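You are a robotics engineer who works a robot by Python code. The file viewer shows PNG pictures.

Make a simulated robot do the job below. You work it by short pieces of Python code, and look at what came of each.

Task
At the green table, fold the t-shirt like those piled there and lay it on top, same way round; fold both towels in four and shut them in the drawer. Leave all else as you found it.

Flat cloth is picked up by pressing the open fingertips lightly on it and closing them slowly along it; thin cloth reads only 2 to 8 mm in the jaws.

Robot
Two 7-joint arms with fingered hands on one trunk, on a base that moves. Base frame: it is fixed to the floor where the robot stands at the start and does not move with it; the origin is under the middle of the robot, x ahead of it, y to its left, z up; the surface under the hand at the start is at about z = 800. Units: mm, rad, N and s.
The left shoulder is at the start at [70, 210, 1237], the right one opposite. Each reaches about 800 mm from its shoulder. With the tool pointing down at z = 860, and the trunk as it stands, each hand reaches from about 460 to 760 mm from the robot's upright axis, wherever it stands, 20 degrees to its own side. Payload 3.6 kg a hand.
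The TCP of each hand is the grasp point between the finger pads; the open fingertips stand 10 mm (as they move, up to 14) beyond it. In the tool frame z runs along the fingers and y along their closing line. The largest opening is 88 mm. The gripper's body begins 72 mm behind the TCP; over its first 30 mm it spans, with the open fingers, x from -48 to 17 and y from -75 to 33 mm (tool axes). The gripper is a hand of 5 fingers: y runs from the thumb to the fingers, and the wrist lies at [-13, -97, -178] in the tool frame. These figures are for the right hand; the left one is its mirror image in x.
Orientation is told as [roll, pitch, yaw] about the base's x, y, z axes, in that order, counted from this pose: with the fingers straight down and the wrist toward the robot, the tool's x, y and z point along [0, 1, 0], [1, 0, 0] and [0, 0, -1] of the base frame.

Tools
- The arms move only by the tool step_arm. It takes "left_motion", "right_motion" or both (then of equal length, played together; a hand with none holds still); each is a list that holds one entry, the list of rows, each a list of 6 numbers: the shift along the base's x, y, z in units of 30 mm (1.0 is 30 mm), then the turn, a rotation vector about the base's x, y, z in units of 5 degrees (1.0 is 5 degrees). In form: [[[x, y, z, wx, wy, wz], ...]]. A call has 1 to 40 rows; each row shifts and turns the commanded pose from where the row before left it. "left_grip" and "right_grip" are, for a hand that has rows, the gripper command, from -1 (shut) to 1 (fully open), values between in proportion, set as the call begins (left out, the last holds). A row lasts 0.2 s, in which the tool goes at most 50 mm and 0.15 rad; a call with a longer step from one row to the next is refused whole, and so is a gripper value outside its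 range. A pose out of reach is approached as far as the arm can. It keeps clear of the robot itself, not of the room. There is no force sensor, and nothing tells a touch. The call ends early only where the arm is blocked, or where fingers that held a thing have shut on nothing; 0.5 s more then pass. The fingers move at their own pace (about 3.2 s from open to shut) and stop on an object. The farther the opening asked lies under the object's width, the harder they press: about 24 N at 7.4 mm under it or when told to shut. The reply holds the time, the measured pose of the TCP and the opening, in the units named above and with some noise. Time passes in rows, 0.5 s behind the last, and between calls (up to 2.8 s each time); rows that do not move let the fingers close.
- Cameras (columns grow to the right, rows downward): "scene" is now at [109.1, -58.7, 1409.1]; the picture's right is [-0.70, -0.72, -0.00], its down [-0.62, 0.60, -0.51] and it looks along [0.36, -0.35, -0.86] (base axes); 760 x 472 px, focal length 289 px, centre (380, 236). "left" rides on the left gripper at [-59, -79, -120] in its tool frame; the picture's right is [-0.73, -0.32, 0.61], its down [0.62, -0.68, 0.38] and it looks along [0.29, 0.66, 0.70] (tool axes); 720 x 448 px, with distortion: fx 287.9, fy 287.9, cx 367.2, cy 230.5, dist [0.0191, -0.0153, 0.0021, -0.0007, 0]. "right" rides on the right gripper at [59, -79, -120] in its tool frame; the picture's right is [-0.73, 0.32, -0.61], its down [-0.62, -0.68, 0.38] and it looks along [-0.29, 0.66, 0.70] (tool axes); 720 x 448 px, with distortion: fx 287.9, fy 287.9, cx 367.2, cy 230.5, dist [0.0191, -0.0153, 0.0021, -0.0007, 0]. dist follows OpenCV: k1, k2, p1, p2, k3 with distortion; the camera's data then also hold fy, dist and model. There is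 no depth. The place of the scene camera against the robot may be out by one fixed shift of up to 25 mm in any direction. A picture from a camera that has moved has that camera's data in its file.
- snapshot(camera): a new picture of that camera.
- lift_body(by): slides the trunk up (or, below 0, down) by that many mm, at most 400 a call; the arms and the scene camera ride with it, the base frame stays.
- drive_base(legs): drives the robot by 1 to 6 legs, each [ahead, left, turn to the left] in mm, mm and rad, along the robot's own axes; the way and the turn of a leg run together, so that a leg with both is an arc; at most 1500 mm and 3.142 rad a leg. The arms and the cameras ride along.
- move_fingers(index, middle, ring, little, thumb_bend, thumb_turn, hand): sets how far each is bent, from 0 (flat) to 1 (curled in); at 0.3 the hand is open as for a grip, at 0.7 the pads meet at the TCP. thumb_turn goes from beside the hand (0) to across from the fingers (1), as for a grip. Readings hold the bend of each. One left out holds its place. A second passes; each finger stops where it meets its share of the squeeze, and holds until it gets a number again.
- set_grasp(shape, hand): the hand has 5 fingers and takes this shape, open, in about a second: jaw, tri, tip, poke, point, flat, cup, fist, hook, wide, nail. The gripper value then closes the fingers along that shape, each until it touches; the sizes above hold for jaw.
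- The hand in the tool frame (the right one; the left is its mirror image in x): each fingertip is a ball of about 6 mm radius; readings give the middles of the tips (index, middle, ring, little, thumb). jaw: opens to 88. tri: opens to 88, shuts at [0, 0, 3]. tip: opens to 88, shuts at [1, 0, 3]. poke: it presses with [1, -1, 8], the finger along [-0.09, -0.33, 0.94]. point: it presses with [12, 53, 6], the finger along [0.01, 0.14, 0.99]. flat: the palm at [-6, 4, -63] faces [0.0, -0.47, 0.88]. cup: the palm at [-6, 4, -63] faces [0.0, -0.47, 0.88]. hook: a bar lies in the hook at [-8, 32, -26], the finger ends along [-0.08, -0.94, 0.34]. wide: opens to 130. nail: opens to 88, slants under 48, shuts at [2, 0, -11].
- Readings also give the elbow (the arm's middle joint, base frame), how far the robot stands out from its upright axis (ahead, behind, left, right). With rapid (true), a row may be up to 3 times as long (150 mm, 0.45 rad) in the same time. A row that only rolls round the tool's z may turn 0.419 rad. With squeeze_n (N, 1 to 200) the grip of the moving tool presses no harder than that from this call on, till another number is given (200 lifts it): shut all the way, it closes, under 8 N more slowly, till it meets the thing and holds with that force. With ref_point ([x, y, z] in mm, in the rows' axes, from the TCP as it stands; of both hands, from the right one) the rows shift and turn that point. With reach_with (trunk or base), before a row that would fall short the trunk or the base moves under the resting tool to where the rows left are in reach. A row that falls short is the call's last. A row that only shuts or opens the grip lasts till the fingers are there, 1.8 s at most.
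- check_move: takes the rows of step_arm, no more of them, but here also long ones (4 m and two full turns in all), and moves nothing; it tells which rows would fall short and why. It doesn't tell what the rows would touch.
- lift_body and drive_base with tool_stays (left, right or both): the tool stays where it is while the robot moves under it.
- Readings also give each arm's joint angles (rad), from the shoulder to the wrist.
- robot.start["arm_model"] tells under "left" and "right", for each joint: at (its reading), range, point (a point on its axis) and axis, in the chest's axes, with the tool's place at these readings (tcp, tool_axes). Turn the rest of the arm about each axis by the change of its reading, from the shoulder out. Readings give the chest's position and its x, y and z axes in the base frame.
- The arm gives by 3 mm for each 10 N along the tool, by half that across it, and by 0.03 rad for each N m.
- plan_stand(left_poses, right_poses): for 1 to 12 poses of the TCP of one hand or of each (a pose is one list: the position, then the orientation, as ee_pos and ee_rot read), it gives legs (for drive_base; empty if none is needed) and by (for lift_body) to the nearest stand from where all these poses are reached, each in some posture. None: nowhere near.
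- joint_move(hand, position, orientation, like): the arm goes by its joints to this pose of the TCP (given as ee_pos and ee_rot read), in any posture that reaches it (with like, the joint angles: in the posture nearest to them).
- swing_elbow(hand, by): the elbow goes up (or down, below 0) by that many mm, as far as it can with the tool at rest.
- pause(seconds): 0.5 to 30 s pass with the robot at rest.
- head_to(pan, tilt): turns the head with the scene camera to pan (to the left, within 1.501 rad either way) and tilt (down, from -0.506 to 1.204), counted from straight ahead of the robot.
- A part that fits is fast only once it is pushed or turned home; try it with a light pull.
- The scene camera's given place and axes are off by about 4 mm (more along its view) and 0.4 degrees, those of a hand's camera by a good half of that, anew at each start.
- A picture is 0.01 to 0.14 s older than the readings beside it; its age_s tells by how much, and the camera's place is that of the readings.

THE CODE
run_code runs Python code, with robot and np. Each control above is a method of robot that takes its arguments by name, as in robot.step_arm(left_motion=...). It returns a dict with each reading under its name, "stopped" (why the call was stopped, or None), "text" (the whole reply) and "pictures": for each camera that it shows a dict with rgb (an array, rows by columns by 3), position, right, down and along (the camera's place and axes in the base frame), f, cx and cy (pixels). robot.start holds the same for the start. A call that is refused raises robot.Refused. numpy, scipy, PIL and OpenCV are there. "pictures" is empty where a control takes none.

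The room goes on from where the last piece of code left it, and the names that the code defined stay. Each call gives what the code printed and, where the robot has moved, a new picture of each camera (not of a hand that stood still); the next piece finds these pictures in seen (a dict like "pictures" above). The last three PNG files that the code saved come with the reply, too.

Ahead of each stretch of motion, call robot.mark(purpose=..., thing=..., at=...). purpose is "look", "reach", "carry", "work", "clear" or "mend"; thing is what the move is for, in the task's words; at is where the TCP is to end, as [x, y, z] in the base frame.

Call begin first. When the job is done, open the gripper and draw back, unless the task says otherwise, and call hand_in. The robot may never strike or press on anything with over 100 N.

Request:
begin()

```text
The code runs in /workdir/runs/start0.
t: 0.0
left_ee_pos: [405.2, -66.9, 812.8]
left_ee_rot: [0.002, 0.0, 0.0]
left_grip_width: 87.8
left_shape: jaw
left_bend: [0.3, 0.3, 0.3, 0.3, 0.3, 0.97]
left_fingertips: [[-5.6, 48.2, 1.9], [8.7, 50.0, 3.4], [22.8, 49.6, -0.3], [35.4, 49.0, -15.5], [-0.4, -50.3, 1.5]]
left_joint angles: [0.072, -0.103, -0.819, 1.735, -0.48, -1.403, 0.791]
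left_elbow: [112.0, 158.0, 936.0]
right_ee_pos: [318.3, -471.1, 826.3]
right_ee_rot: [0.0, 0.0, 0.0]
right_grip_width: 87.8
right_shape: jaw
right_bend: [0.3, 0.3, 0.3, 0.3, 0.3, 0.97]
right_fingertips: [[5.4, 48.8, 1.6], [-9.4, 50.2, 3.4], [-23.3, 49.1, -0.3], [-36.2, 47.1, -16.5], [-0.1, -50.2, 0.6]]
right_joint angles: [-0.859, 0.86, 0.497, 1.934, 0.986, -0.674, -0.033]
right_elbow: [-57.0, -452.0, 1094.0]
trunk travel left (down, up): [-773.0, 167.0]
robot x, y, heading: [-3.3, -2.3, -0.001]
stands out: [470.0, 270.0, 270.0, 540.0]
chest position: [1.0, -2.3, 1236.9]
chest axes: [[1.0, 0.0, -0.0008], [0.0, 1.0, 0.0019], [0.0008, -0.0019, 1.0]]
head pan, tilt: [-0.77, 1.037]
at 0 s; pictures: scene, right, left
```

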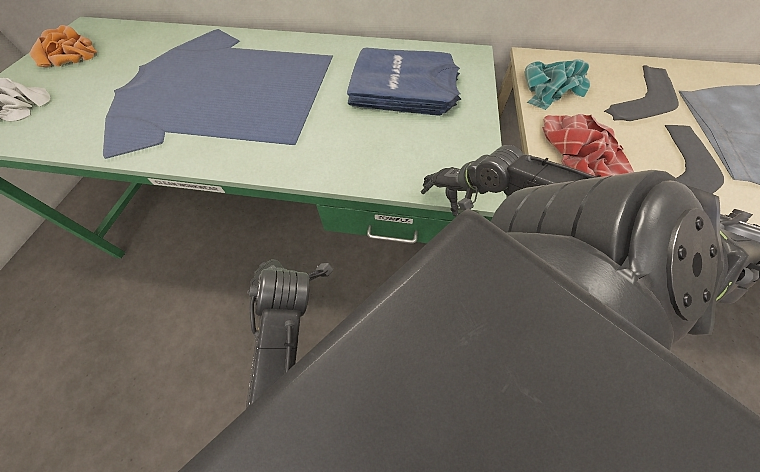

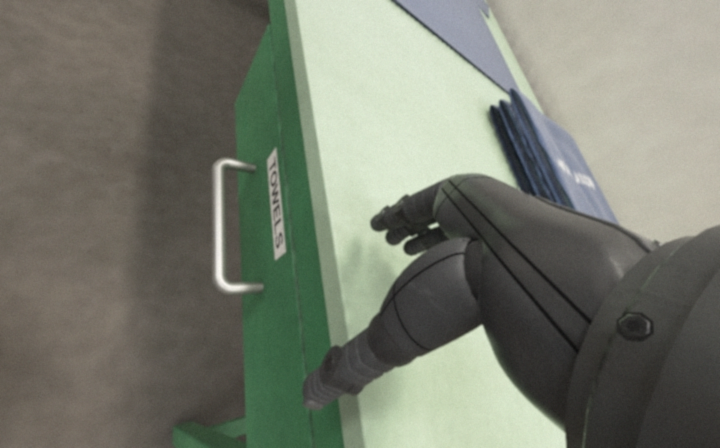

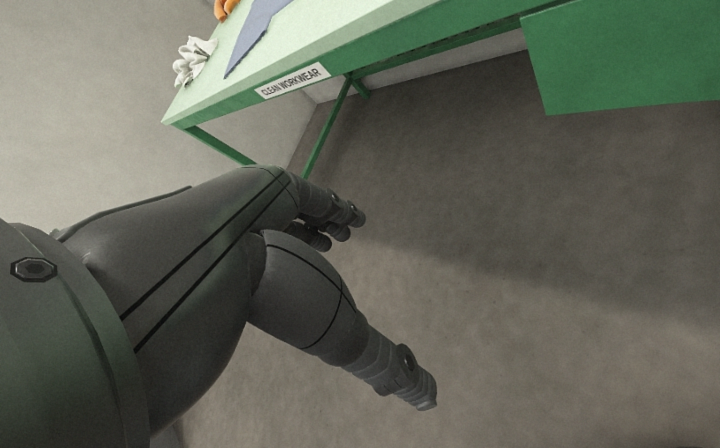

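```python
import numpy as np, cv2, json
from PIL import Image
s=robot.start
print(s.keys())
for k,v in s.items():
    if k not in('pictures','text'): print(k,v)
for c,p in s['pictures'].items():
    print(c,{k:(v if k!='rgb' else v.shape) for k,v in p.items()})
im=Image.fromarray(s['pictures']['scene']['rgb'])
im.crop((0,0,520,270)).resize((1560,810),Image.LANCZOS).save('a.png')
im.crop((320,30,480,130)).resize((1280,800),Image.LANCZOS).save('b.png')
```

```text
dict_keys(['stopped', 'text', 't', 'left_ee_pos', 'left_ee_rot', 'left_grip_width', 'left_shape', 'left_bend', 'left_fingertips', 'left_joint angles', 'left_elbow', 'right_ee_pos', 'right_ee_rot', 'right_grip_width', 'right_shape', 'right_bend', 'right_fingertips', 'right_joint angles', 'right_elbow', 'trunk travel left (down, up)', 'robot x, y, heading', 'stands out', 'chest position', 'chest axes', 'head pan, tilt', 'pictures', 'arm_model'])
stopped None
t 0.0
left_ee_pos [405.2, -66.9, 812.8]
left_ee_rot [0.002, 0.0, 0.0]
left_grip_width 87.8
left_shape jaw
left_bend [0.3, 0.3, 0.3, 0.3, 0.3, 0.97]
left_fingertips [[-5.6, 48.2, 1.9], [8.7, 50.0, 3.4], [22.8, 49.6, -0.3], [35.4, 49.0, -15.5], [-0.4, -50.3, 1.5]]
left_joint angles [0.072, -0.103, -0.819, 1.735, -0.48, -1.403, 0.791]
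left_elbow [112.0, 158.0, 936.0]
right_ee_pos [318.3, -471.1, 826.3]
right_ee_rot [0.0, 0.0, 0.0]
right_grip_width 87.8
right_shape jaw
right_bend [0.3, 0.3, 0.3, 0.3, 0.3, 0.97]
right_fingertips [[5.4, 48.8, 1.6], [-9.4, 50.2, 3.4], [-23.3, 49.1, -0.3], [-36.2, 47.1, -16.5], [-0.1, -50.2, 0.6]]
right_joint angles [-0.859, 0.86, 0.497, 1.934, 0.986, -0.674, -0.033]
right_elbow [-57.0, -452.0, 1094.0]
trunk travel left (down, up) [-773.0, 167.0]
robot x, y, heading [-3.3, -2.3, -0.001]
stands out [470.0, 270.0, 270.0, 540.0]
chest position [1.0, -2.3, 1236.9]
chest axes [[1.0, 0.0, -0.0008], [0.0, 1.0, 0.0019], [0.0008, -0.0019, 1.0]]
head pan, tilt [-0.77, 1.037]
arm_model {'left': {'at': [0.07191, -0.10315, -0.81926, 1.73468, -0.48066, -1.40272, 0.78994], 'range': [[-1.15192, 2.96706], [-0.40143, 2.56563], [-2.56563, 2.56563], [0.03491, 2.51327], [-2.86234, 2.86234], [-1.41372, 1.41372], [-3.00197, 3.00197]], 'point': [[69.0, 144.7, -0.1], [69.0, 212.6, -0.2], [75.6, 203.0, -91.5], [110.8, 159.3, -300.8], [177.1, 87.6, -302.0], [306.7, -50.9, -245.3], [339.9, -51.0, -289.2]], 'axis': [[0.0, -1.0, 0.0019], [0.9974, 0.0001, 0.0727], [-0.0723, 0.1049, 0.9919], [-0.7338, -0.6791, 0.0183], [-0.6546, 0.6997, -0.2862], [-0.5668, -0.7048, -0.4267], [-0.6027, 0.0015, 0.798]], 'slides': [False, False, False, False, False, False, False], 'tcp': [403.8, -63.9, -423.0], 'tool_axes': [[-0.0001, 1.0, -0.002], [1.0, 0.0001, 0.0011], [0.0011, -0.002, -1.0]]}, 'right': {'at': [-0.85923, 0.86115, 0.49794, 1.93452, 0.98611, -0.673, -0.03351], 'range': [[-1.15192, 2.96706], [-0.40143, 2.56563], [-2.56563, 2.56563], [0.03491, 2.51327], [-2.86234, 2.86234], [-1.41372, 1.41372], [-3.00197, 3.00197]], 'point': [[69.0, -140.0, 0.5], [69.0, -208.0, 0.6], [23.6, -277.9, -38.5], [-57.6, -450.0, -142.1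], [28.0, -475.9, -181.2], [219.8, -480.1, -230.4], [252.9, -480.2, -274.3]], 'axis': [[0.0, -1.0, 0.0019], [-0.6537, 0.0014, 0.7568], [-0.4931, -0.7594, -0.4245], [0.1922, -0.571, 0.7982], [0.9684, -0.0213, -0.2485], [-0.0264, -0.9995, -0.0172], [0.6027, -0.0022, -0.798]], 'slides': [False, False, False, False, False, False, False], 'tcp': [316.9, -468.0, -408.2], 'tool_axes': [[-0.0003, 1.0, -0.003], [1.0, 0.0003, 0.0011], [0.0011, -0.003, -1.0]]}}
scene {'position': array([ 109.1,  -58.7, 1409.1]), 'right': array([-0.6957, -0.7184, -0.0008]), 'down': array([-0.6188,  0.5998, -0.5073]), 'along': array([ 0.3649, -0.3524, -0.8618]), 'f': 288.7, 'cx': 380.0, 'cy': 236.0, 'age_s': 0.079, 'rgb': (472, 760, 3)}
right {'position': array([ 238.7, -412.1,  946.8]), 'right': array([ 0.3231, -0.7263,  0.6067]), 'down': array([-0.6815, -0.6234, -0.3832]), 'along': array([ 0.6565, -0.2897, -0.6965]), 'f': 287.9, 'cx': 367.2, 'cy': 230.5, 'fy': 287.9, 'dist': array([ 0.0191, -0.0153,  0.0021, -0.0007,  0.    ]), 'model': 'radial', 'age_s': 0.081, 'rgb': (448, 720, 3)}
left {'position': array([ 326.3, -126.6,  932.7]), 'right': array([-0.3236, -0.7248, -0.6082]), 'down': array([-0.6814,  0.6244, -0.3818]), 'along': array([ 0.6566,  0.2908, -0.6959]), 'f': 287.9, 'cx': 367.2, 'cy': 230.5, 'fy': 287.9, 'dist': array([ 0.0191, -0.0153,  0.0021, -0.0007,  0.    ]), 'model': 'radial', 'age_s': 0.077, 'rgb': (448, 720, 3)}
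at 0 s; pictures: a.png, b.png
```

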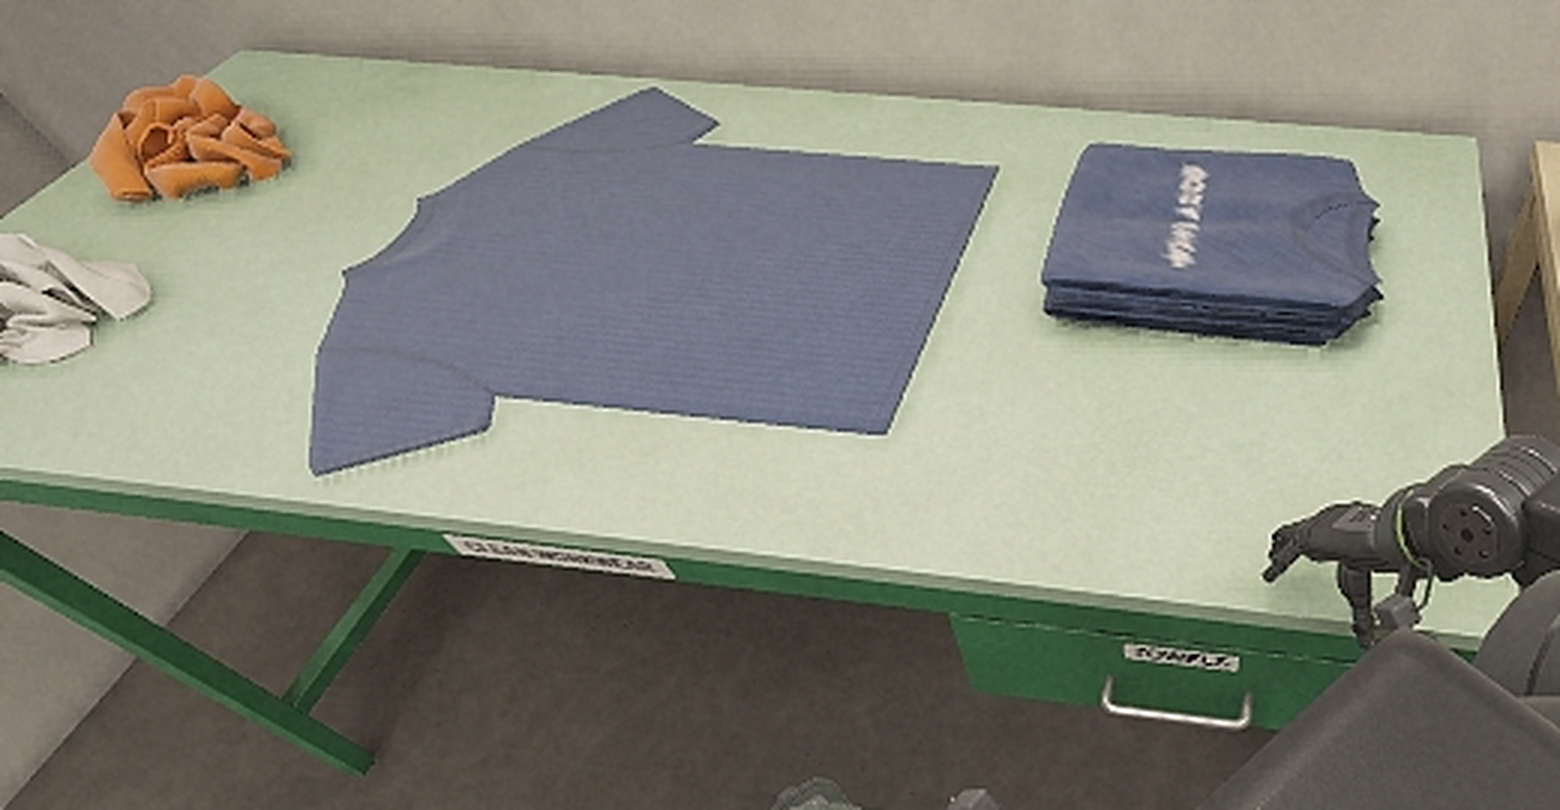

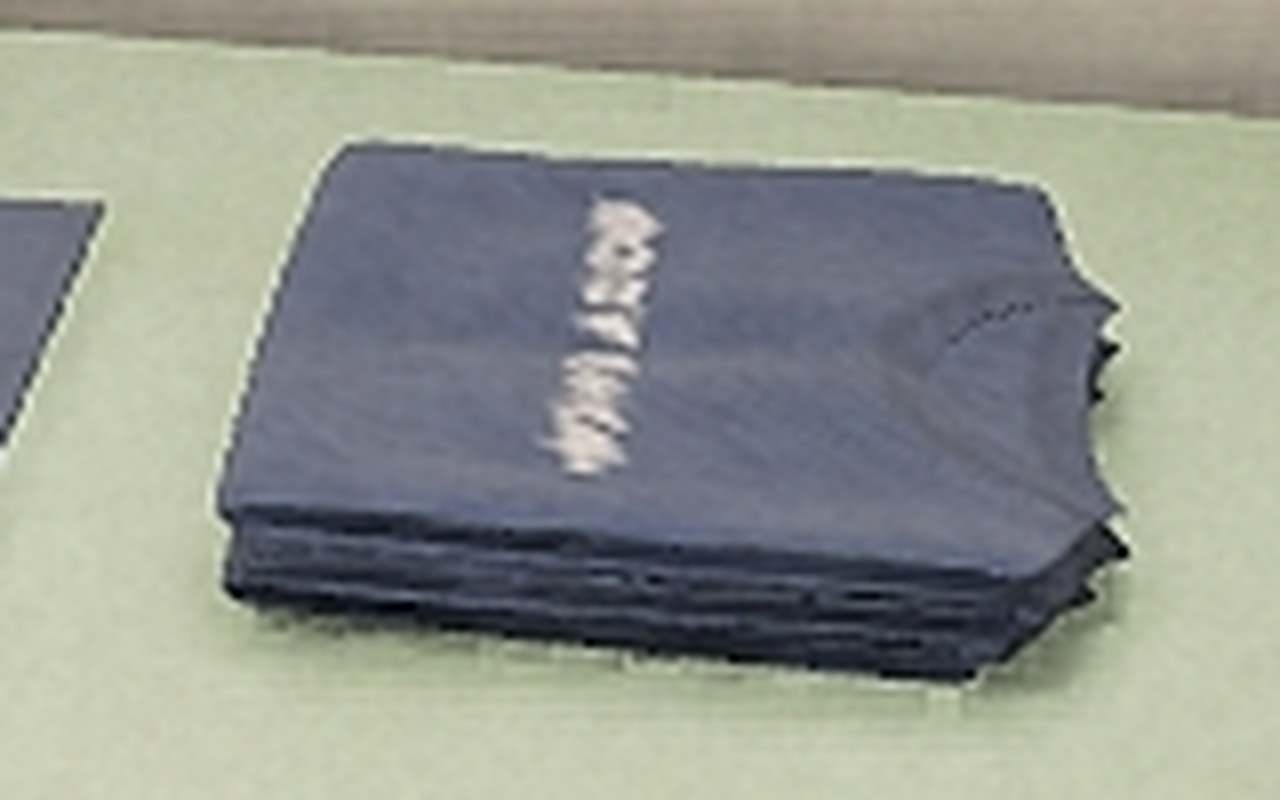

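```python
def ray(p,u,v):
    if 'dist' in p:
        K=np.array([[p['f'],0,p['cx']],[0,p.get('fy',p['f']),p['cy']],[0,0,1]])
        x,y=cv2.undistortPoints(np.array([[[u,v]]],float),K,np.array(p['dist'],float))[0,0]
    else: x,y=(u-p['cx'])/p['f'],(v-p['cy'])/p['f']
    d=np.array(p['right'])*x+np.array(p['down'])*y+np.array(p['along'])
    return d/np.linalg.norm(d)
def hit(p,u,v,z):
    d=ray(p,u,v); o=np.array(p['position']); return o+d*(z-o[2])/d[2]
def proj(p,P):
    P=np.asarray(P,float)-np.array(p['position'])
    X=P@np.array(p['right']);Y=P@np.array(p['down']);Z=P@np.array(p['along'])
    Z=np.where(Z>1,Z,np.nan)
    x=X/Z;y=Y/Z
    if 'dist' in p:
        k1,k2,p1,p2,k3=p['dist'];r2=x*x+y*y
        r2=np.where(r2<3.5,r2,np.nan)
        f=1+k1*r2+k2*r2**2+k3*r2**3
        x,y=x*f+2*p1*x*y+p2*(r2+2*x*x),y*f+p1*(r2+2*y*y)+2*p2*x*y
    return np.stack([p['f']*x+p['cx'],p.get('fy',p['f'])*y+p['cy']],-1)
def tri(obs):
    A=np.zeros((3,3));b=np.zeros(3)
    for p,u,v in obs:
        d=ray(p,u,v);M=np.eye(3)-np.outer(d,d);A+=M;b+=M@np.array(p['position'])
    X=np.linalg.solve(A,b)
    return X,[np.linalg.norm(np.cross(X-p['position'],ray(p,u,v))) for p,u,v in obs]
S0=s['pictures']['scene'];R0=s['pictures']['right'];L0=s['pictures']['left']
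for n,(u,v) in dict(backL=(81,17),backR=(492.5,46),frontR=(502,213),front1=(0,155),front2=(300,190),hemN=(296,144.5),hemF=(333,55.5),pitN=(165,132),pitF=(232,48),slN1=(104.5,158),slN2=(163,143),slF1=(218,29),slF2=(240,41),neckN=(114.5,90.5),neckF=(139.5,66.5),shN=(106,117),pileNL=(348,104),pileNR=(441,115),orange=(62,52),white=(15,103)).items():
    print(n,hit(S0,u,v,800).round())
print(tri([(S0,368.5,235),(R0,219,162)]),tri([(S0,415,241),(R0,221,289)]))
print(tri([(S0,104.5,158),(L0,224,78)]))
print(tri([(S0,375,214.5),(R0,274,149)]))
```

```text
backL [2098. -140.  800.]
backR [  687. -1243.   800.]
frontR [ 198. -580.  800.]
front1 [1342.  302.  800.]
front2 [ 621. -253.  800.]
hemN [ 773. -349.  800.]
hemF [1077. -742.  800.]
pitN [1102.  -89.  800.]
pitF [1399. -488.  800.]
slN1 [1115.   85.  800.]
slN2 [1058.  -64.  800.]
slF1 [1577. -523.  800.]
slF2 [1424. -539.  800.]
neckN [1434.  -53.  800.]
neckF [1523. -173.  800.]
shN [1305.   18.  800.]
pileNL [ 810. -588.  800.]
pileNR [ 557. -767.  800.]
orange [1838.    5.  800.]
white [1595.  213.  800.]
(array([ 448.78211947, -340.60790434,  659.13052614]), [np.float64(4.415309569738642), np.float64(4.415309569738667)]) (array([ 335.9557194 , -425.06754903,  664.18261743]), [np.float64(3.8327978121192503), np.float64(3.832797812119225)])
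(array([1106.85482336,   84.65796897,  804.83121791]), [np.float64(0.6408004944748172), np.float64(0.6408004944749008)])
(array([ 460.02135187, -378.27653242,  718.59614384]), [np.float64(3.702249566817174), np.float64(3.702249566817394)])
at 0 s; pictures: none, as the robot has not moved
```

```python
TH=np.radians(-52.2)
O=np.array([198.,-580.,0])
EX=np.array([np.cos(TH),np.sin(TH),0]);EY=np.array([-np.sin(TH),np.cos(TH),0]);EZ=np.array([0,0,1.])
RT=np.stack([EX,EY,EZ],1)
def W(t): return O+np.asarray(t,float)@RT.T
def T(w): return (np.asarray(w,float)-O)@RT
def top(p,x0=-150,x1=950,y0=-100,y1=1950,z=800,sc=0.8,name='top.png',grid=100,marks=None):
    h=int((x1-x0)*sc);w=int((y1-y0)*sc)
    Xs=x1-np.arange(h)/sc;Ys=y1-np.arange(w)/sc
    XX,YY=np.meshgrid(Xs,Ys,indexing='ij')
    P=W(np.stack([XX,YY,np.full_like(XX,z)],-1))
    uv=np.nan_to_num(proj(p,P),nan=-10).astype(np.float32)
    im=cv2.remap(p['rgb'],uv[...,0],uv[...,1],cv2.INTER_CUBIC).copy()
    if grid:
        ov=im.copy()
        for x in range(int(np.ceil(x0/grid))*grid,x1+1,grid):
            r=int((x1-x)*sc);cv2.line(ov,(0,r),(w,r),(255,255,0),1);cv2.putText(im,str(x),(2,r-2),0,0.45,(255,0,0),1,cv2.LINE_AA);cv2.putText(ov,str(x),(2,r-2),0,0.45,(255,0,0),1,cv2.LINE_AA)
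        for y in range(int(np.ceil(y0/grid))*grid,y1+1,grid):
            c=int((y1-y)*sc);cv2.line(ov,(c,0),(c,h),(255,255,0),1);cv2.putText(im,str(y),(c+2,12),0,0.45,(255,0,0),1,cv2.LINE_AA);cv2.putText(ov,str(y),(c+2,12),0,0.45,(255,0,0),1,cv2.LINE_AA)
        im=cv2.addWeighted(im,0.7,ov,0.3,0)
    if marks is not None:
        for m in marks: cv2.circle(im,(int((y1-m[1])*sc),int((x1-m[0])*sc)),4,(255,0,0),-1)
    if name: Image.fromarray(im).save(name)
    return im
def crop(p,box,k=3,name='crop.png'):
    im=Image.fromarray(p['rgb']).crop(box);im.resize((int(im.width*k),int(im.height*k)),Image.LANCZOS).save(name)
top(S0);
print(T([-3.3,-2.3,0]),T(s['left_ee_pos']),T(s['right_ee_pos']))
print(T([448.78,-340.6,659]),T([336,-425,664]))
```

```text
[-579.85074055  195.0182009     0.        ] [-278.43419533  478.20272779  812.8       ] [-12.31516229 161.80122613 826.3       ]
[-35.45827905 344.88502265 659.        ] [-37.89285351 204.04198502 664.        ]
at 0 s; pictures: top.png
```

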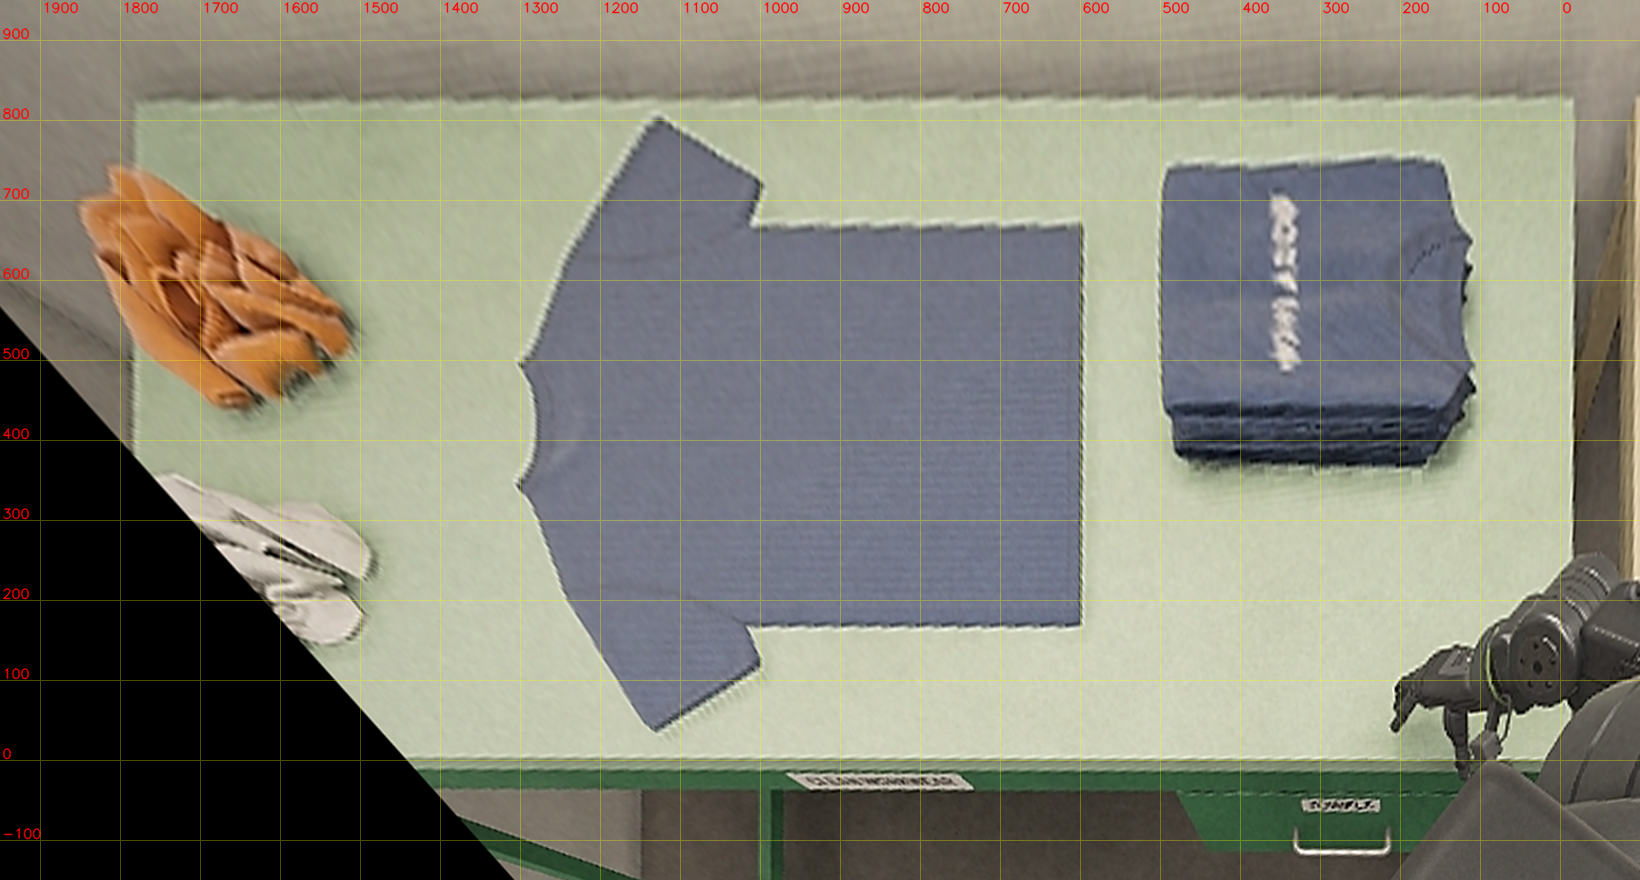

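```python
from scipy.spatial.transform import Rotation as Rot
from scipy.optimize import least_squares
AM=s['arm_model']
R00=np.array([[0,1,0],[1,0,0],[0,0,-1.]]).T
def fk(h,q,full=False):
    m=AM[h];R=np.eye(3);t=np.zeros(3);pts=[]
    for i in range(7):
        a=np.array(m['axis'][i]);a=a/np.linalg.norm(a);p=np.array(m['point'][i])
        pts.append(R@p+t)
        Ri=Rot.from_rotvec(a*(q[i]-m['at'][i])).as_matrix()
        t=R@(p-Ri@p)+t;R=R@Ri
    P=R@np.array(m['tcp'])+t;A=R@np.array(m['tool_axes']).T
    return (P,A,np.array(pts)) if full else (P,A)
for h in('left','right'):
    P,A,pts=fk(h,np.zeros(7),True);print(h,P.round(),A.round(2),pts.round(),sep='\n')
def ik(h,P,A,q0=None,n=6):
    m=AM[h];lo,hi=np.array(m['range']).T;best=None
    rng=np.random.default_rng(0)
    for k in range(n):
        qi=np.array(q0 if (q0 is not None and k==0) else rng.uniform(lo,hi)*0.6+0.2*(lo+hi)*0.5)
        qi=np.clip(qi,lo+0.02,hi-0.02)
        def f(q):
            p,a=fk(h,q);return np.r_[p-P,300*Rot.from_matrix(a@A.T).as_rotvec(),0.3*(q-qi)]
        r=least_squares(f,qi,bounds=(lo+0.01,hi-0.01),max_nfev=60)
        e=np.linalg.norm(r.fun[:6])
        if best is None or e<best[0]: best=(e,r.x)
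        if e<1:break
    return best
def ori(yaw=0,pitch=0,roll=0):
    return Rot.from_euler('xyz',[roll,pitch,yaw],degrees=True).as_matrix()@R00
import time
t0=time.time()
for dz in(-430,-350,-280,-200):
  for pitch in(0,-20,-40):
    q=None;x=600
    while True:
        e,q1=ik('left',np.array([x,210,dz]),ori(0,pitch),q,3)
        if e>2:break
        q=q1;x+=10
    print(dz,pitch,x-10,None if q is None else q.round(2))
print(time.time()-t0)
```

```text
left
[  40.  198. -798.]
[[-0.   0.8 -0.6]
 [ 1.  -0.  -0. ]
 [-0.  -0.6 -0.8]]
[[  69.  145.   -0.]
 [  69.  213.   -0.]
 [  69.  212.  -92.]
 [  98.  212. -307.]
 [  69.  212. -400.]
 [  70.  211. -598.]
 [  70.  211. -653.]]
right
[  40. -197. -798.]
[[ 0.   0.8 -0.6]
 [ 1.  -0.  -0. ]
 [-0.  -0.6 -0.8]]
[[  69. -140.    0.]
 [  69. -208.    1.]
 [  69. -208.  -91.]
 [  98. -209. -306.]
 [  69. -209. -399.]
 [  70. -209. -597.]
 [  70. -209. -652.]]
-430 0 710 [ 1.11  0.17 -1.39  0.31  1.15 -0.54  0.28]
-430 -20 740 [ 0.94  0.17 -0.93  0.4   0.25 -0.23  0.7 ]
-430 -40 740 [ 0.94  0.17 -1.57  0.32  1.9   0.43 -0.36]
-350 0 740 [ 1.28  0.18 -1.55  0.33  1.35 -0.65  0.25]
-350 -20 780 [ 1.14  0.16 -1.16  0.33  0.71 -0.31  0.47]
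-350 -40 790 [ 1.07  0.17 -1.42  0.31  1.97  0.27 -0.56]
-280 0 760 [ 1.43  0.11 -1.85  0.19  1.76 -0.73  0.12]
-280 -20 800 [ 1.26  0.21 -1.22  0.41  0.82 -0.44  0.44]
-280 -40 820 [ 1.16  0.18 -1.22  0.35  2.39  0.16 -1.18]
-200 0 760 [ 1.52  0.25 -1.54  0.48  1.35 -0.92  0.29]
-200 -20 820 [ 1.46  0.11 -1.59  0.19  1.42 -0.47  0.19]
-200 -40 840 [ 1.16 -0.07  0.42  0.45  0.04 -0.25 -0.47]
7.7744810581207275
at 0 s; pictures: none, as the robot has not moved
```

```python
def chk(h,rows):
    try:
        r=robot.check_move(**{h+'_motion':[rows]});return r['text']
    except robot.Refused as e: return 'REF '+str(e)
print(chk('left',[[-10/30*1,0,0,0,0,0]]*38))
print(chk('left',[[0,67/30,0,0,0,-18]]+[[-10/30*1,0,0,0,0,0]]*38))
print(chk('left',[[0,67/30,0,0,0,-18],[0,0,0,0,0,-9]]+[[-10/30*1,0,0,0,0,0]]*38))
```

```text
left hand would fall short: row 23, 24, 25, 26, 27, 28, 29, 30, 31, 32, 33, 34, 35, 36, 37, 38 (row 23: the arm would meet the robot's body; short by 6.0 mm and 0.0 rad; no clear posture reaches the last pose from here; it does with the base -100.0 mm ahead and 0.0 to the left and the trunk moved by 150.0; with reach_with the robot looks for a place from which the rows are in reach)
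left fingertips at the last pose, as now bent (base frame): [[73.0, -71.0, 811.0], [74.0, -57.0, 810.0], [74.0, -43.0, 813.0], [72.0, -30.0, 829.0], [-26.0, -66.0, 812.0]]
every row is in reach
left fingertips at the last pose, as now bent (base frame): [[19.0, -48.0, 811.0], [33.0, -49.0, 810.0], [47.0, -49.0, 813.0], [60.0, -47.0, 829.0], [24.0, 51.0, 812.0]]
every row is in reach
left fingertips at the last pose, as now bent (base frame): [[-14.0, -30.0, 811.0], [-5.0, -41.0, 810.0], [5.0, -51.0, 813.0], [16.0, -58.0, 829.0], [60.0, 36.0, 812.0]]
at 0 s; pictures: scene
```

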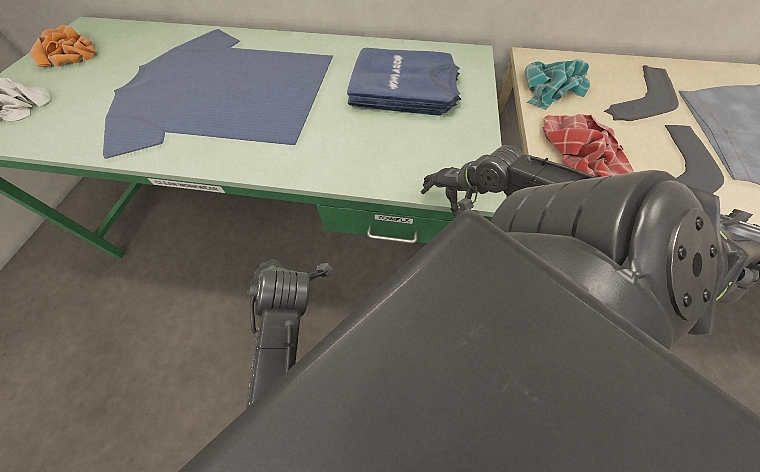

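```python
def short(t): return t.split('\n')[0][:60]+' ... '+(t[t.find('(row'):][:130] if '(row' in t else '')
for yaw in(-18,-27):
    print(yaw,short(chk('left',[[0,67/30,0,0,0,yaw],[-380/30,0,0,0,0,0]]+[[-5/30*1,0,0,0,0,0]]*38)))
# upward under the chest
for x in (40,100,160,220):
    print(x,short(chk('left',[[0,67/30,0,0,0,-18],[(x-405)/30,0,0,0,0,0]]+[[0,0,8/30,0,0,0]]*38)))
```

```text
-18 left hand would fall short: row 5, 6, 7, 8, 9, 10, 11, 12, 1 ... (row 5: the arm would meet the robot's body; short by 6.0 mm and 0.0 rad; no clear posture reaches the last pose from here; it doe
-27 left hand would fall short: row 10, 11, 12, 13, 14, 15, 16,  ... (row 10: the arm would meet the robot's body; short by 6.0 mm and 0.0 rad; no clear posture reaches the last pose from here; it do
40 left hand would fall short: row 7, 8, 9, 10, 11, 12, 13, 14, ... (row 7: joint 4 at its end (1 is at the shoulder); short by 7.0 mm and 0.0 rad; no clear posture reaches the last pose from here; 
100 left hand would fall short: row 7, 8, 9, 10, 11, 12, 13, 14, ... (row 7: joint 4 at its end (1 is at the shoulder); short by 3.0 mm and 0.0 rad; no clear posture reaches the last pose from here; 
160 left hand would fall short: row 10, 11, 12, 13, 14, 15, 16,  ... (row 10: joint 4 at its end (1 is at the shoulder); short by 5.0 mm and 0.0 rad; the last pose is in reach with the trunk moved by
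220 left hand would fall short: row 16, 17, 18, 19, 20, 21, 22,  ... (row 16: joint 4 at its end (1 is at the shoulder); short by 4.0 mm and 0.0 rad; the last pose is in reach with the trunk moved by
at 0 s; pictures: scene
```

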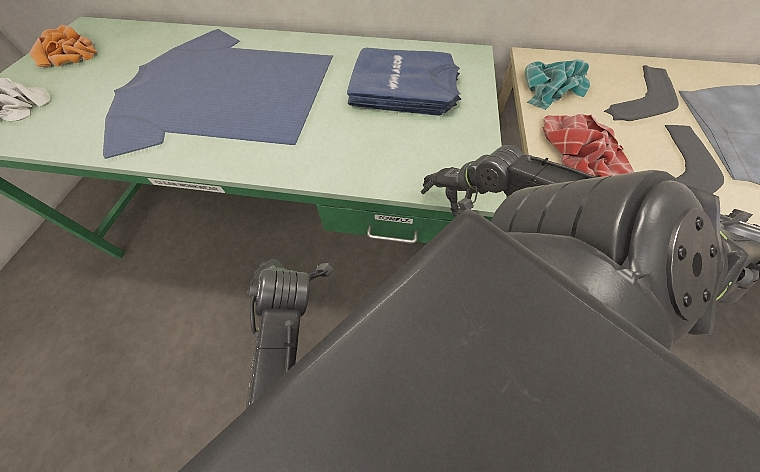

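```python
ST={k:v for k,v in s.items() if k!='pictures'}
PIC=dict(s['pictures'])
CMD={}
def upd(r,show=True):
    for k,v in r.items():
        if k!='pictures': ST[k]=v
    PIC.update(r.get('pictures',{}))
    if r.get('stopped'): print('STOPPED:',r['stopped']);CMD.clear()
    if show: status()
    return r
def Rw(h): return Rot.from_euler('xyz',ST[h+'_ee_rot']).as_matrix()@R00
def poseT(h): return T(ST[h+'_ee_pos']),RT.T@Rw(h)
def ypr(R): return Rot.from_matrix(R@R00.T).as_euler('xyz',degrees=True)[::-1]
def baseT():
    x,y,a=ST['robot x, y, heading'];p=T([x,y,0]);return np.array([p[0],p[1],np.degrees(a-TH)])
def status():
    for h in('left','right'):
        p,R=poseT(h);print(h[0],p.round(1),ypr(R).round(1),'w',ST[h+'_grip_width'],'elb',T(ST[h+'_elbow']).round(),'q',np.round(ST[h+'_joint angles'],2))
    print('base',baseT().round(1),'chest z',ST['chest position'][2],'t',ST['t'])
def mark(purpose,thing,at): robot.mark(purpose=purpose,thing=thing,at=[float(x) for x in W(at)])
from scipy.interpolate import PchipInterpolator, CubicSpline
def cur(h): return CMD.get(h) or poseT(h)
def path(h,wps,n,ease=True,ts=None,start=None):
    # wps: list of (pos, R or None) in table frame; smooth path through them
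    p0,R0_=start or cur(h);P=[np.array(p0,float)];Rs=[R0_]
    for w in wps:
        P.append(np.array(w[0],float));Rs.append(Rs[-1] if w[1] is None else w[1])
    P=np.array(P)
    if ts is None:
        d=np.linalg.norm(np.diff(P,axis=0),axis=1)+np.array([200*Rot.from_matrix(Rs[i+1]@Rs[i].T).magnitude() for i in range(len(Rs)-1)])+1e-3
        ts=np.r_[0,np.cumsum(d)]/d.sum()
    else: ts=np.r_[0,ts]
    u=np.arange(1,n+1)/n
    if ease: u=0.45*u+0.55*(u*u*(3-2*u))
    PP=PchipInterpolator(ts,P)(u) if len(P)>2 else P[0]+np.outer(u,P[1]-P[0])
    from scipy.spatial.transform import Slerp
    RR=Slerp(ts,Rot.from_matrix(np.array(Rs)))(np.clip(u,0,ts[-1])).as_matrix()
    return list(zip(PP,RR))
def rows_of(h,pl):
    p,R=cur(h);rows=[]
    for q,S in pl:
        rows.append([float(x) for x in np.r_[RT@(np.array(q)-p)/30,np.degrees(RT@Rot.from_matrix(S@R.T).as_rotvec())/5]]);p,R=np.array(q),S
    return rows
def check(L=None,R=None):
    kw={}
    if L:kw['left_motion']=[rows_of('left',L)]
    if R:kw['right_motion']=[rows_of('right',R)]
    t=robot.check_move(**kw)['text']
    print('\n'.join(l for l in t.split('\n') if 'fingertips' not in l))
    return 'fall short' not in t
def run(L=None,R=None,lg=None,rg=None,show=True,**kw):
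    if L:kw['left_motion']=[rows_of('left',L)]
    if R:kw['right_motion']=[rows_of('right',R)]
    if lg is not None:kw['left_grip']=float(lg)
    if rg is not None:kw['right_grip']=float(rg)
    r=robot.step_arm(**kw)
    if L:CMD['left']=(np.array(L[-1][0]),L[-1][1])
    if R:CMD['right']=(np.array(R[-1][0]),R[-1][1])
    if 'short' in r['text']: print([l for l in r['text'].split('\n') if 'short' in l]);CMD.clear()
    return upd(r,show)
def hold(h,n): return [cur(h)]*n
def G(w): return float(np.clip(2*w/88-1,-1,1))
def leg_to(X,Y,yaw=0):
    b=baseT();a=np.radians(b[2]);th=np.radians(yaw-b[2])
    d=np.array([[np.cos(a),np.sin(a)],[-np.sin(a),np.cos(a)]])@(np.array([X,Y])-b[:2])
    if abs(th)>1e-4:
        V=np.array([[np.sin(th),-(1-np.cos(th))],[1-np.cos(th),np.sin(th)]])/th;d=np.linalg.solve(V,d)
    return [float(d[0]),float(d[1]),float(th)]
def drive(X,Y,yaw=0,**kw):
    r=robot.drive_base(legs=[leg_to(X,Y,yaw)],**kw)
    keep={'both':('left','right'),'left':('left',),'right':('right',),None:()}[kw.get('tool_stays')]
    CMD.clear()
    return upd(r)
def snap(c):
    r=robot.snapshot(camera=c);upd(r,False);return r['pictures'][c]
# ready pose, in the start frame
Lr=path('left',[(T([405,-30,880]),None),(T([400,230,940]),RT.T@ori(0))],11)
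Rr=path('right',[(T([325,-455,880]),None),(T([400,-250,940]),RT.T@ori(0))],11)
if check(Lr,Rr):
    mark('reach','t-shirt',T([400,230,940]))
    run(Lr,Rr)
    r=upd(robot.head_to(pan=0,tilt=1.0),False);print(r['text'])
```

```text
left hand would fall short: row 1, 2, 3, 4, 5, 10, 11 (row 1: the arm would meet the robot's body; short by 9.0 mm and 0.0 rad; another posture of the arm reaches the last pose; with reach_with the robot looks for a place from which the rows are in reach)
at 0 s; pictures: scene
```

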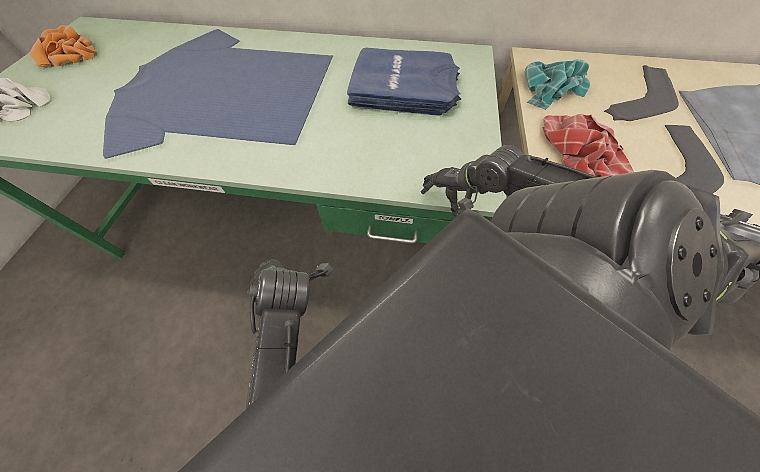

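```python
Lr=path('left',[(T([415,40,830]),RT.T@ori(0,-8)),(T([430,230,900]),RT.T@ori(0,-20))],11)
Rr=path('right',[(T([330,-450,865]),RT.T@ori(0,-6)),(T([430,-250,900]),RT.T@ori(0,-20))],11)
if check(Lr,Rr):
    mark('reach','t-shirt',T([430,230,900]))
    run(Lr,Rr)
    r=upd(robot.head_to(pan=0,tilt=1.0),False);print(r['text'])
```

```text
every row is in reach
l [-499.1  679.9  900.6] [ 52.1 -20.   -0.2] w 87.8 elb [-881.  481. 1006.] q [-0.26  0.74 -0.28  2.33 -0.06 -0.99  0.82]
r [-119.6  385.1  900.8] [ 52.1 -20.1  -0.1] w 87.8 elb [-324.    0.  959.] q [-0.35  0.38  0.01  2.32  0.11 -0.96  0.3 ]
base [-579.9  195.    52.1] chest z 1236.9 t 3.8
t: 5.3
left_ee_pos: [429.3, 231.1, 900.6]
left_ee_rot: [-0.003, -0.349, -0.002]
left_grip_width: 87.8
left_shape: jaw
left_bend: [0.3, 0.3, 0.3, 0.3, 0.3, 0.97]
left_fingertips: [[-5.6, 48.2, 1.9], [8.7, 50.0, 3.4], [22.8, 49.6, -0.3], [35.4, 49.0, -15.5], [-0.4, -50.3, 1.5]]
left_joint angles: [-0.258, 0.74, -0.276, 2.327, -0.065, -0.988, 0.815]
left_elbow: [38.0, 411.0, 1006.0]
right_ee_pos: [429.1, -249.8, 900.4]
right_ee_rot: [-0.002, -0.351, -0.002]
right_grip_width: 87.8
right_shape: jaw
right_bend: [0.3, 0.3, 0.3, 0.3, 0.3, 0.97]
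right_fingertips: [[5.4, 48.8, 1.6], [-9.4, 50.2, 3.4], [-23.3, 49.1, -0.3], [-36.2, 47.1, -16.5], [-0.1, -50.2, 0.6]]
right_joint angles: [-0.349, 0.379, 0.014, 2.316, 0.113, -0.958, 0.302]
right_elbow: [-0.0, -324.0, 959.0]
trunk travel left (down, up): [-773.0, 167.0]
robot x, y, heading: [-3.3, -2.3, -0.001]
stands out: [490.0, 270.0, 490.0, 390.0]
chest position: [1.1, 0.2, 1236.9]
chest axes: [[1.0, 0.0, -0.0009], [0.0, 1.0, -0.0002], [0.0009, 0.0002, 1.0]]
head pan, tilt: [0.0, 1.0]
at 5 s; pictures: scene, right, left
```

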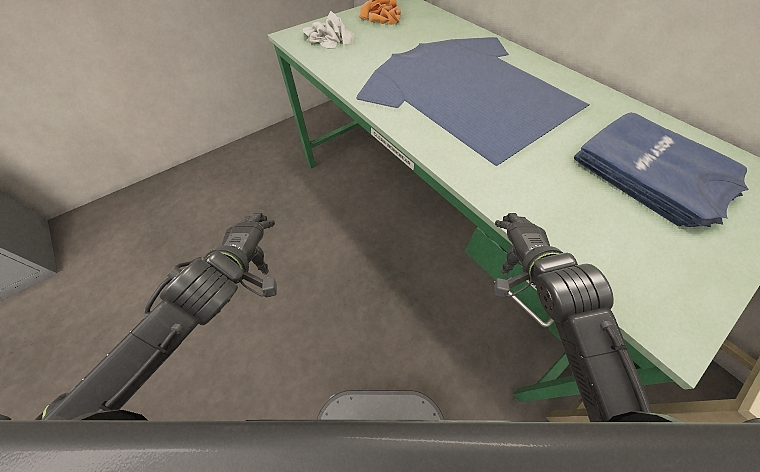

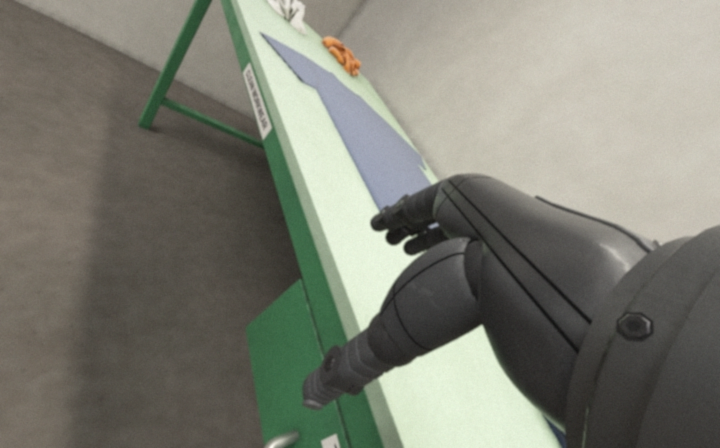

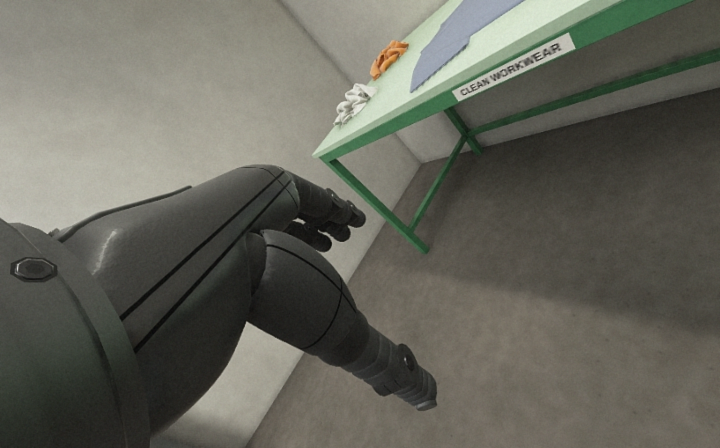

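```python
S1=PIC['scene'];L1=PIC['left'];R1=PIC['right']
print(S1['position'])
for n,(u,v) in dict(cab=(57,272),cab2=(0,303),wall1=(50,219),wall2=(290,118),legL=(311,167),legR=(517,399),basefront=(380,390)).items(): print(n,T(hit(S1,u,v,0)).round())
top(S1,name='top.png')
def tipsW(h): return np.array(ST[h+'_ee_pos'])+np.array(ST[h+'_fingertips'])@Rw(h).T
def overlay(p,pts,box,k=6,name='crop.png'):
    im=np.array(Image.fromarray(p['rgb']).crop(box).resize((int((box[2]-box[0])*k),int((box[3]-box[1])*k)),Image.LANCZOS))
    for uv in proj(p,np.array(pts)):
        if np.isfinite(uv).all(): cv2.circle(im,(int((uv[0]+.5-box[0])*k),int((uv[1]+.5-box[1])*k)),3,(255,0,0),-1)
    if name: Image.fromarray(im).save(name)
    return im
a=overlay(S1,tipsW('left'),(210,200,300,300),8,None);b=overlay(S1,tipsW('right'),(470,200,560,300),8,None)
Image.fromarray(np.hstack([a,b])).save('a.png')
crop(S1,(560,100,760,240),6,'b.png')
print(tri([(L1,313,155),(S1,268,35)]), tri([(L1,411,92),(R1,260,32)]),tri([(L0,224,78),(R1,260,32)]))
```

```text
[ 109.1  -58.7 1409.1]
cab [-104. 2025.    0.]
cab2 [-296. 2189.    0.]
wall1 [ 196. 2303.    0.]
wall2 [1271. 1177.    0.]
legL [813. 892.   0.]
legR [-359. -322.    0.]
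basefront [-408.  259.    0.]
(array([ 236.1955442 , -163.44793763, 1167.04936784]), [np.float64(164.235820972634), np.float64(164.23582097263403)]) (array([ 798.92443143, -188.64160994,  603.79984441]), [np.float64(19.470287397021707), np.float64(19.470287397021924)]) (array([ 324.73157862, -250.32022275,  905.31878957]), [np.float64(123.30720404813121), np.float64(123.3072040481312)])
at 5 s; pictures: top.png, a.png, b.png
```

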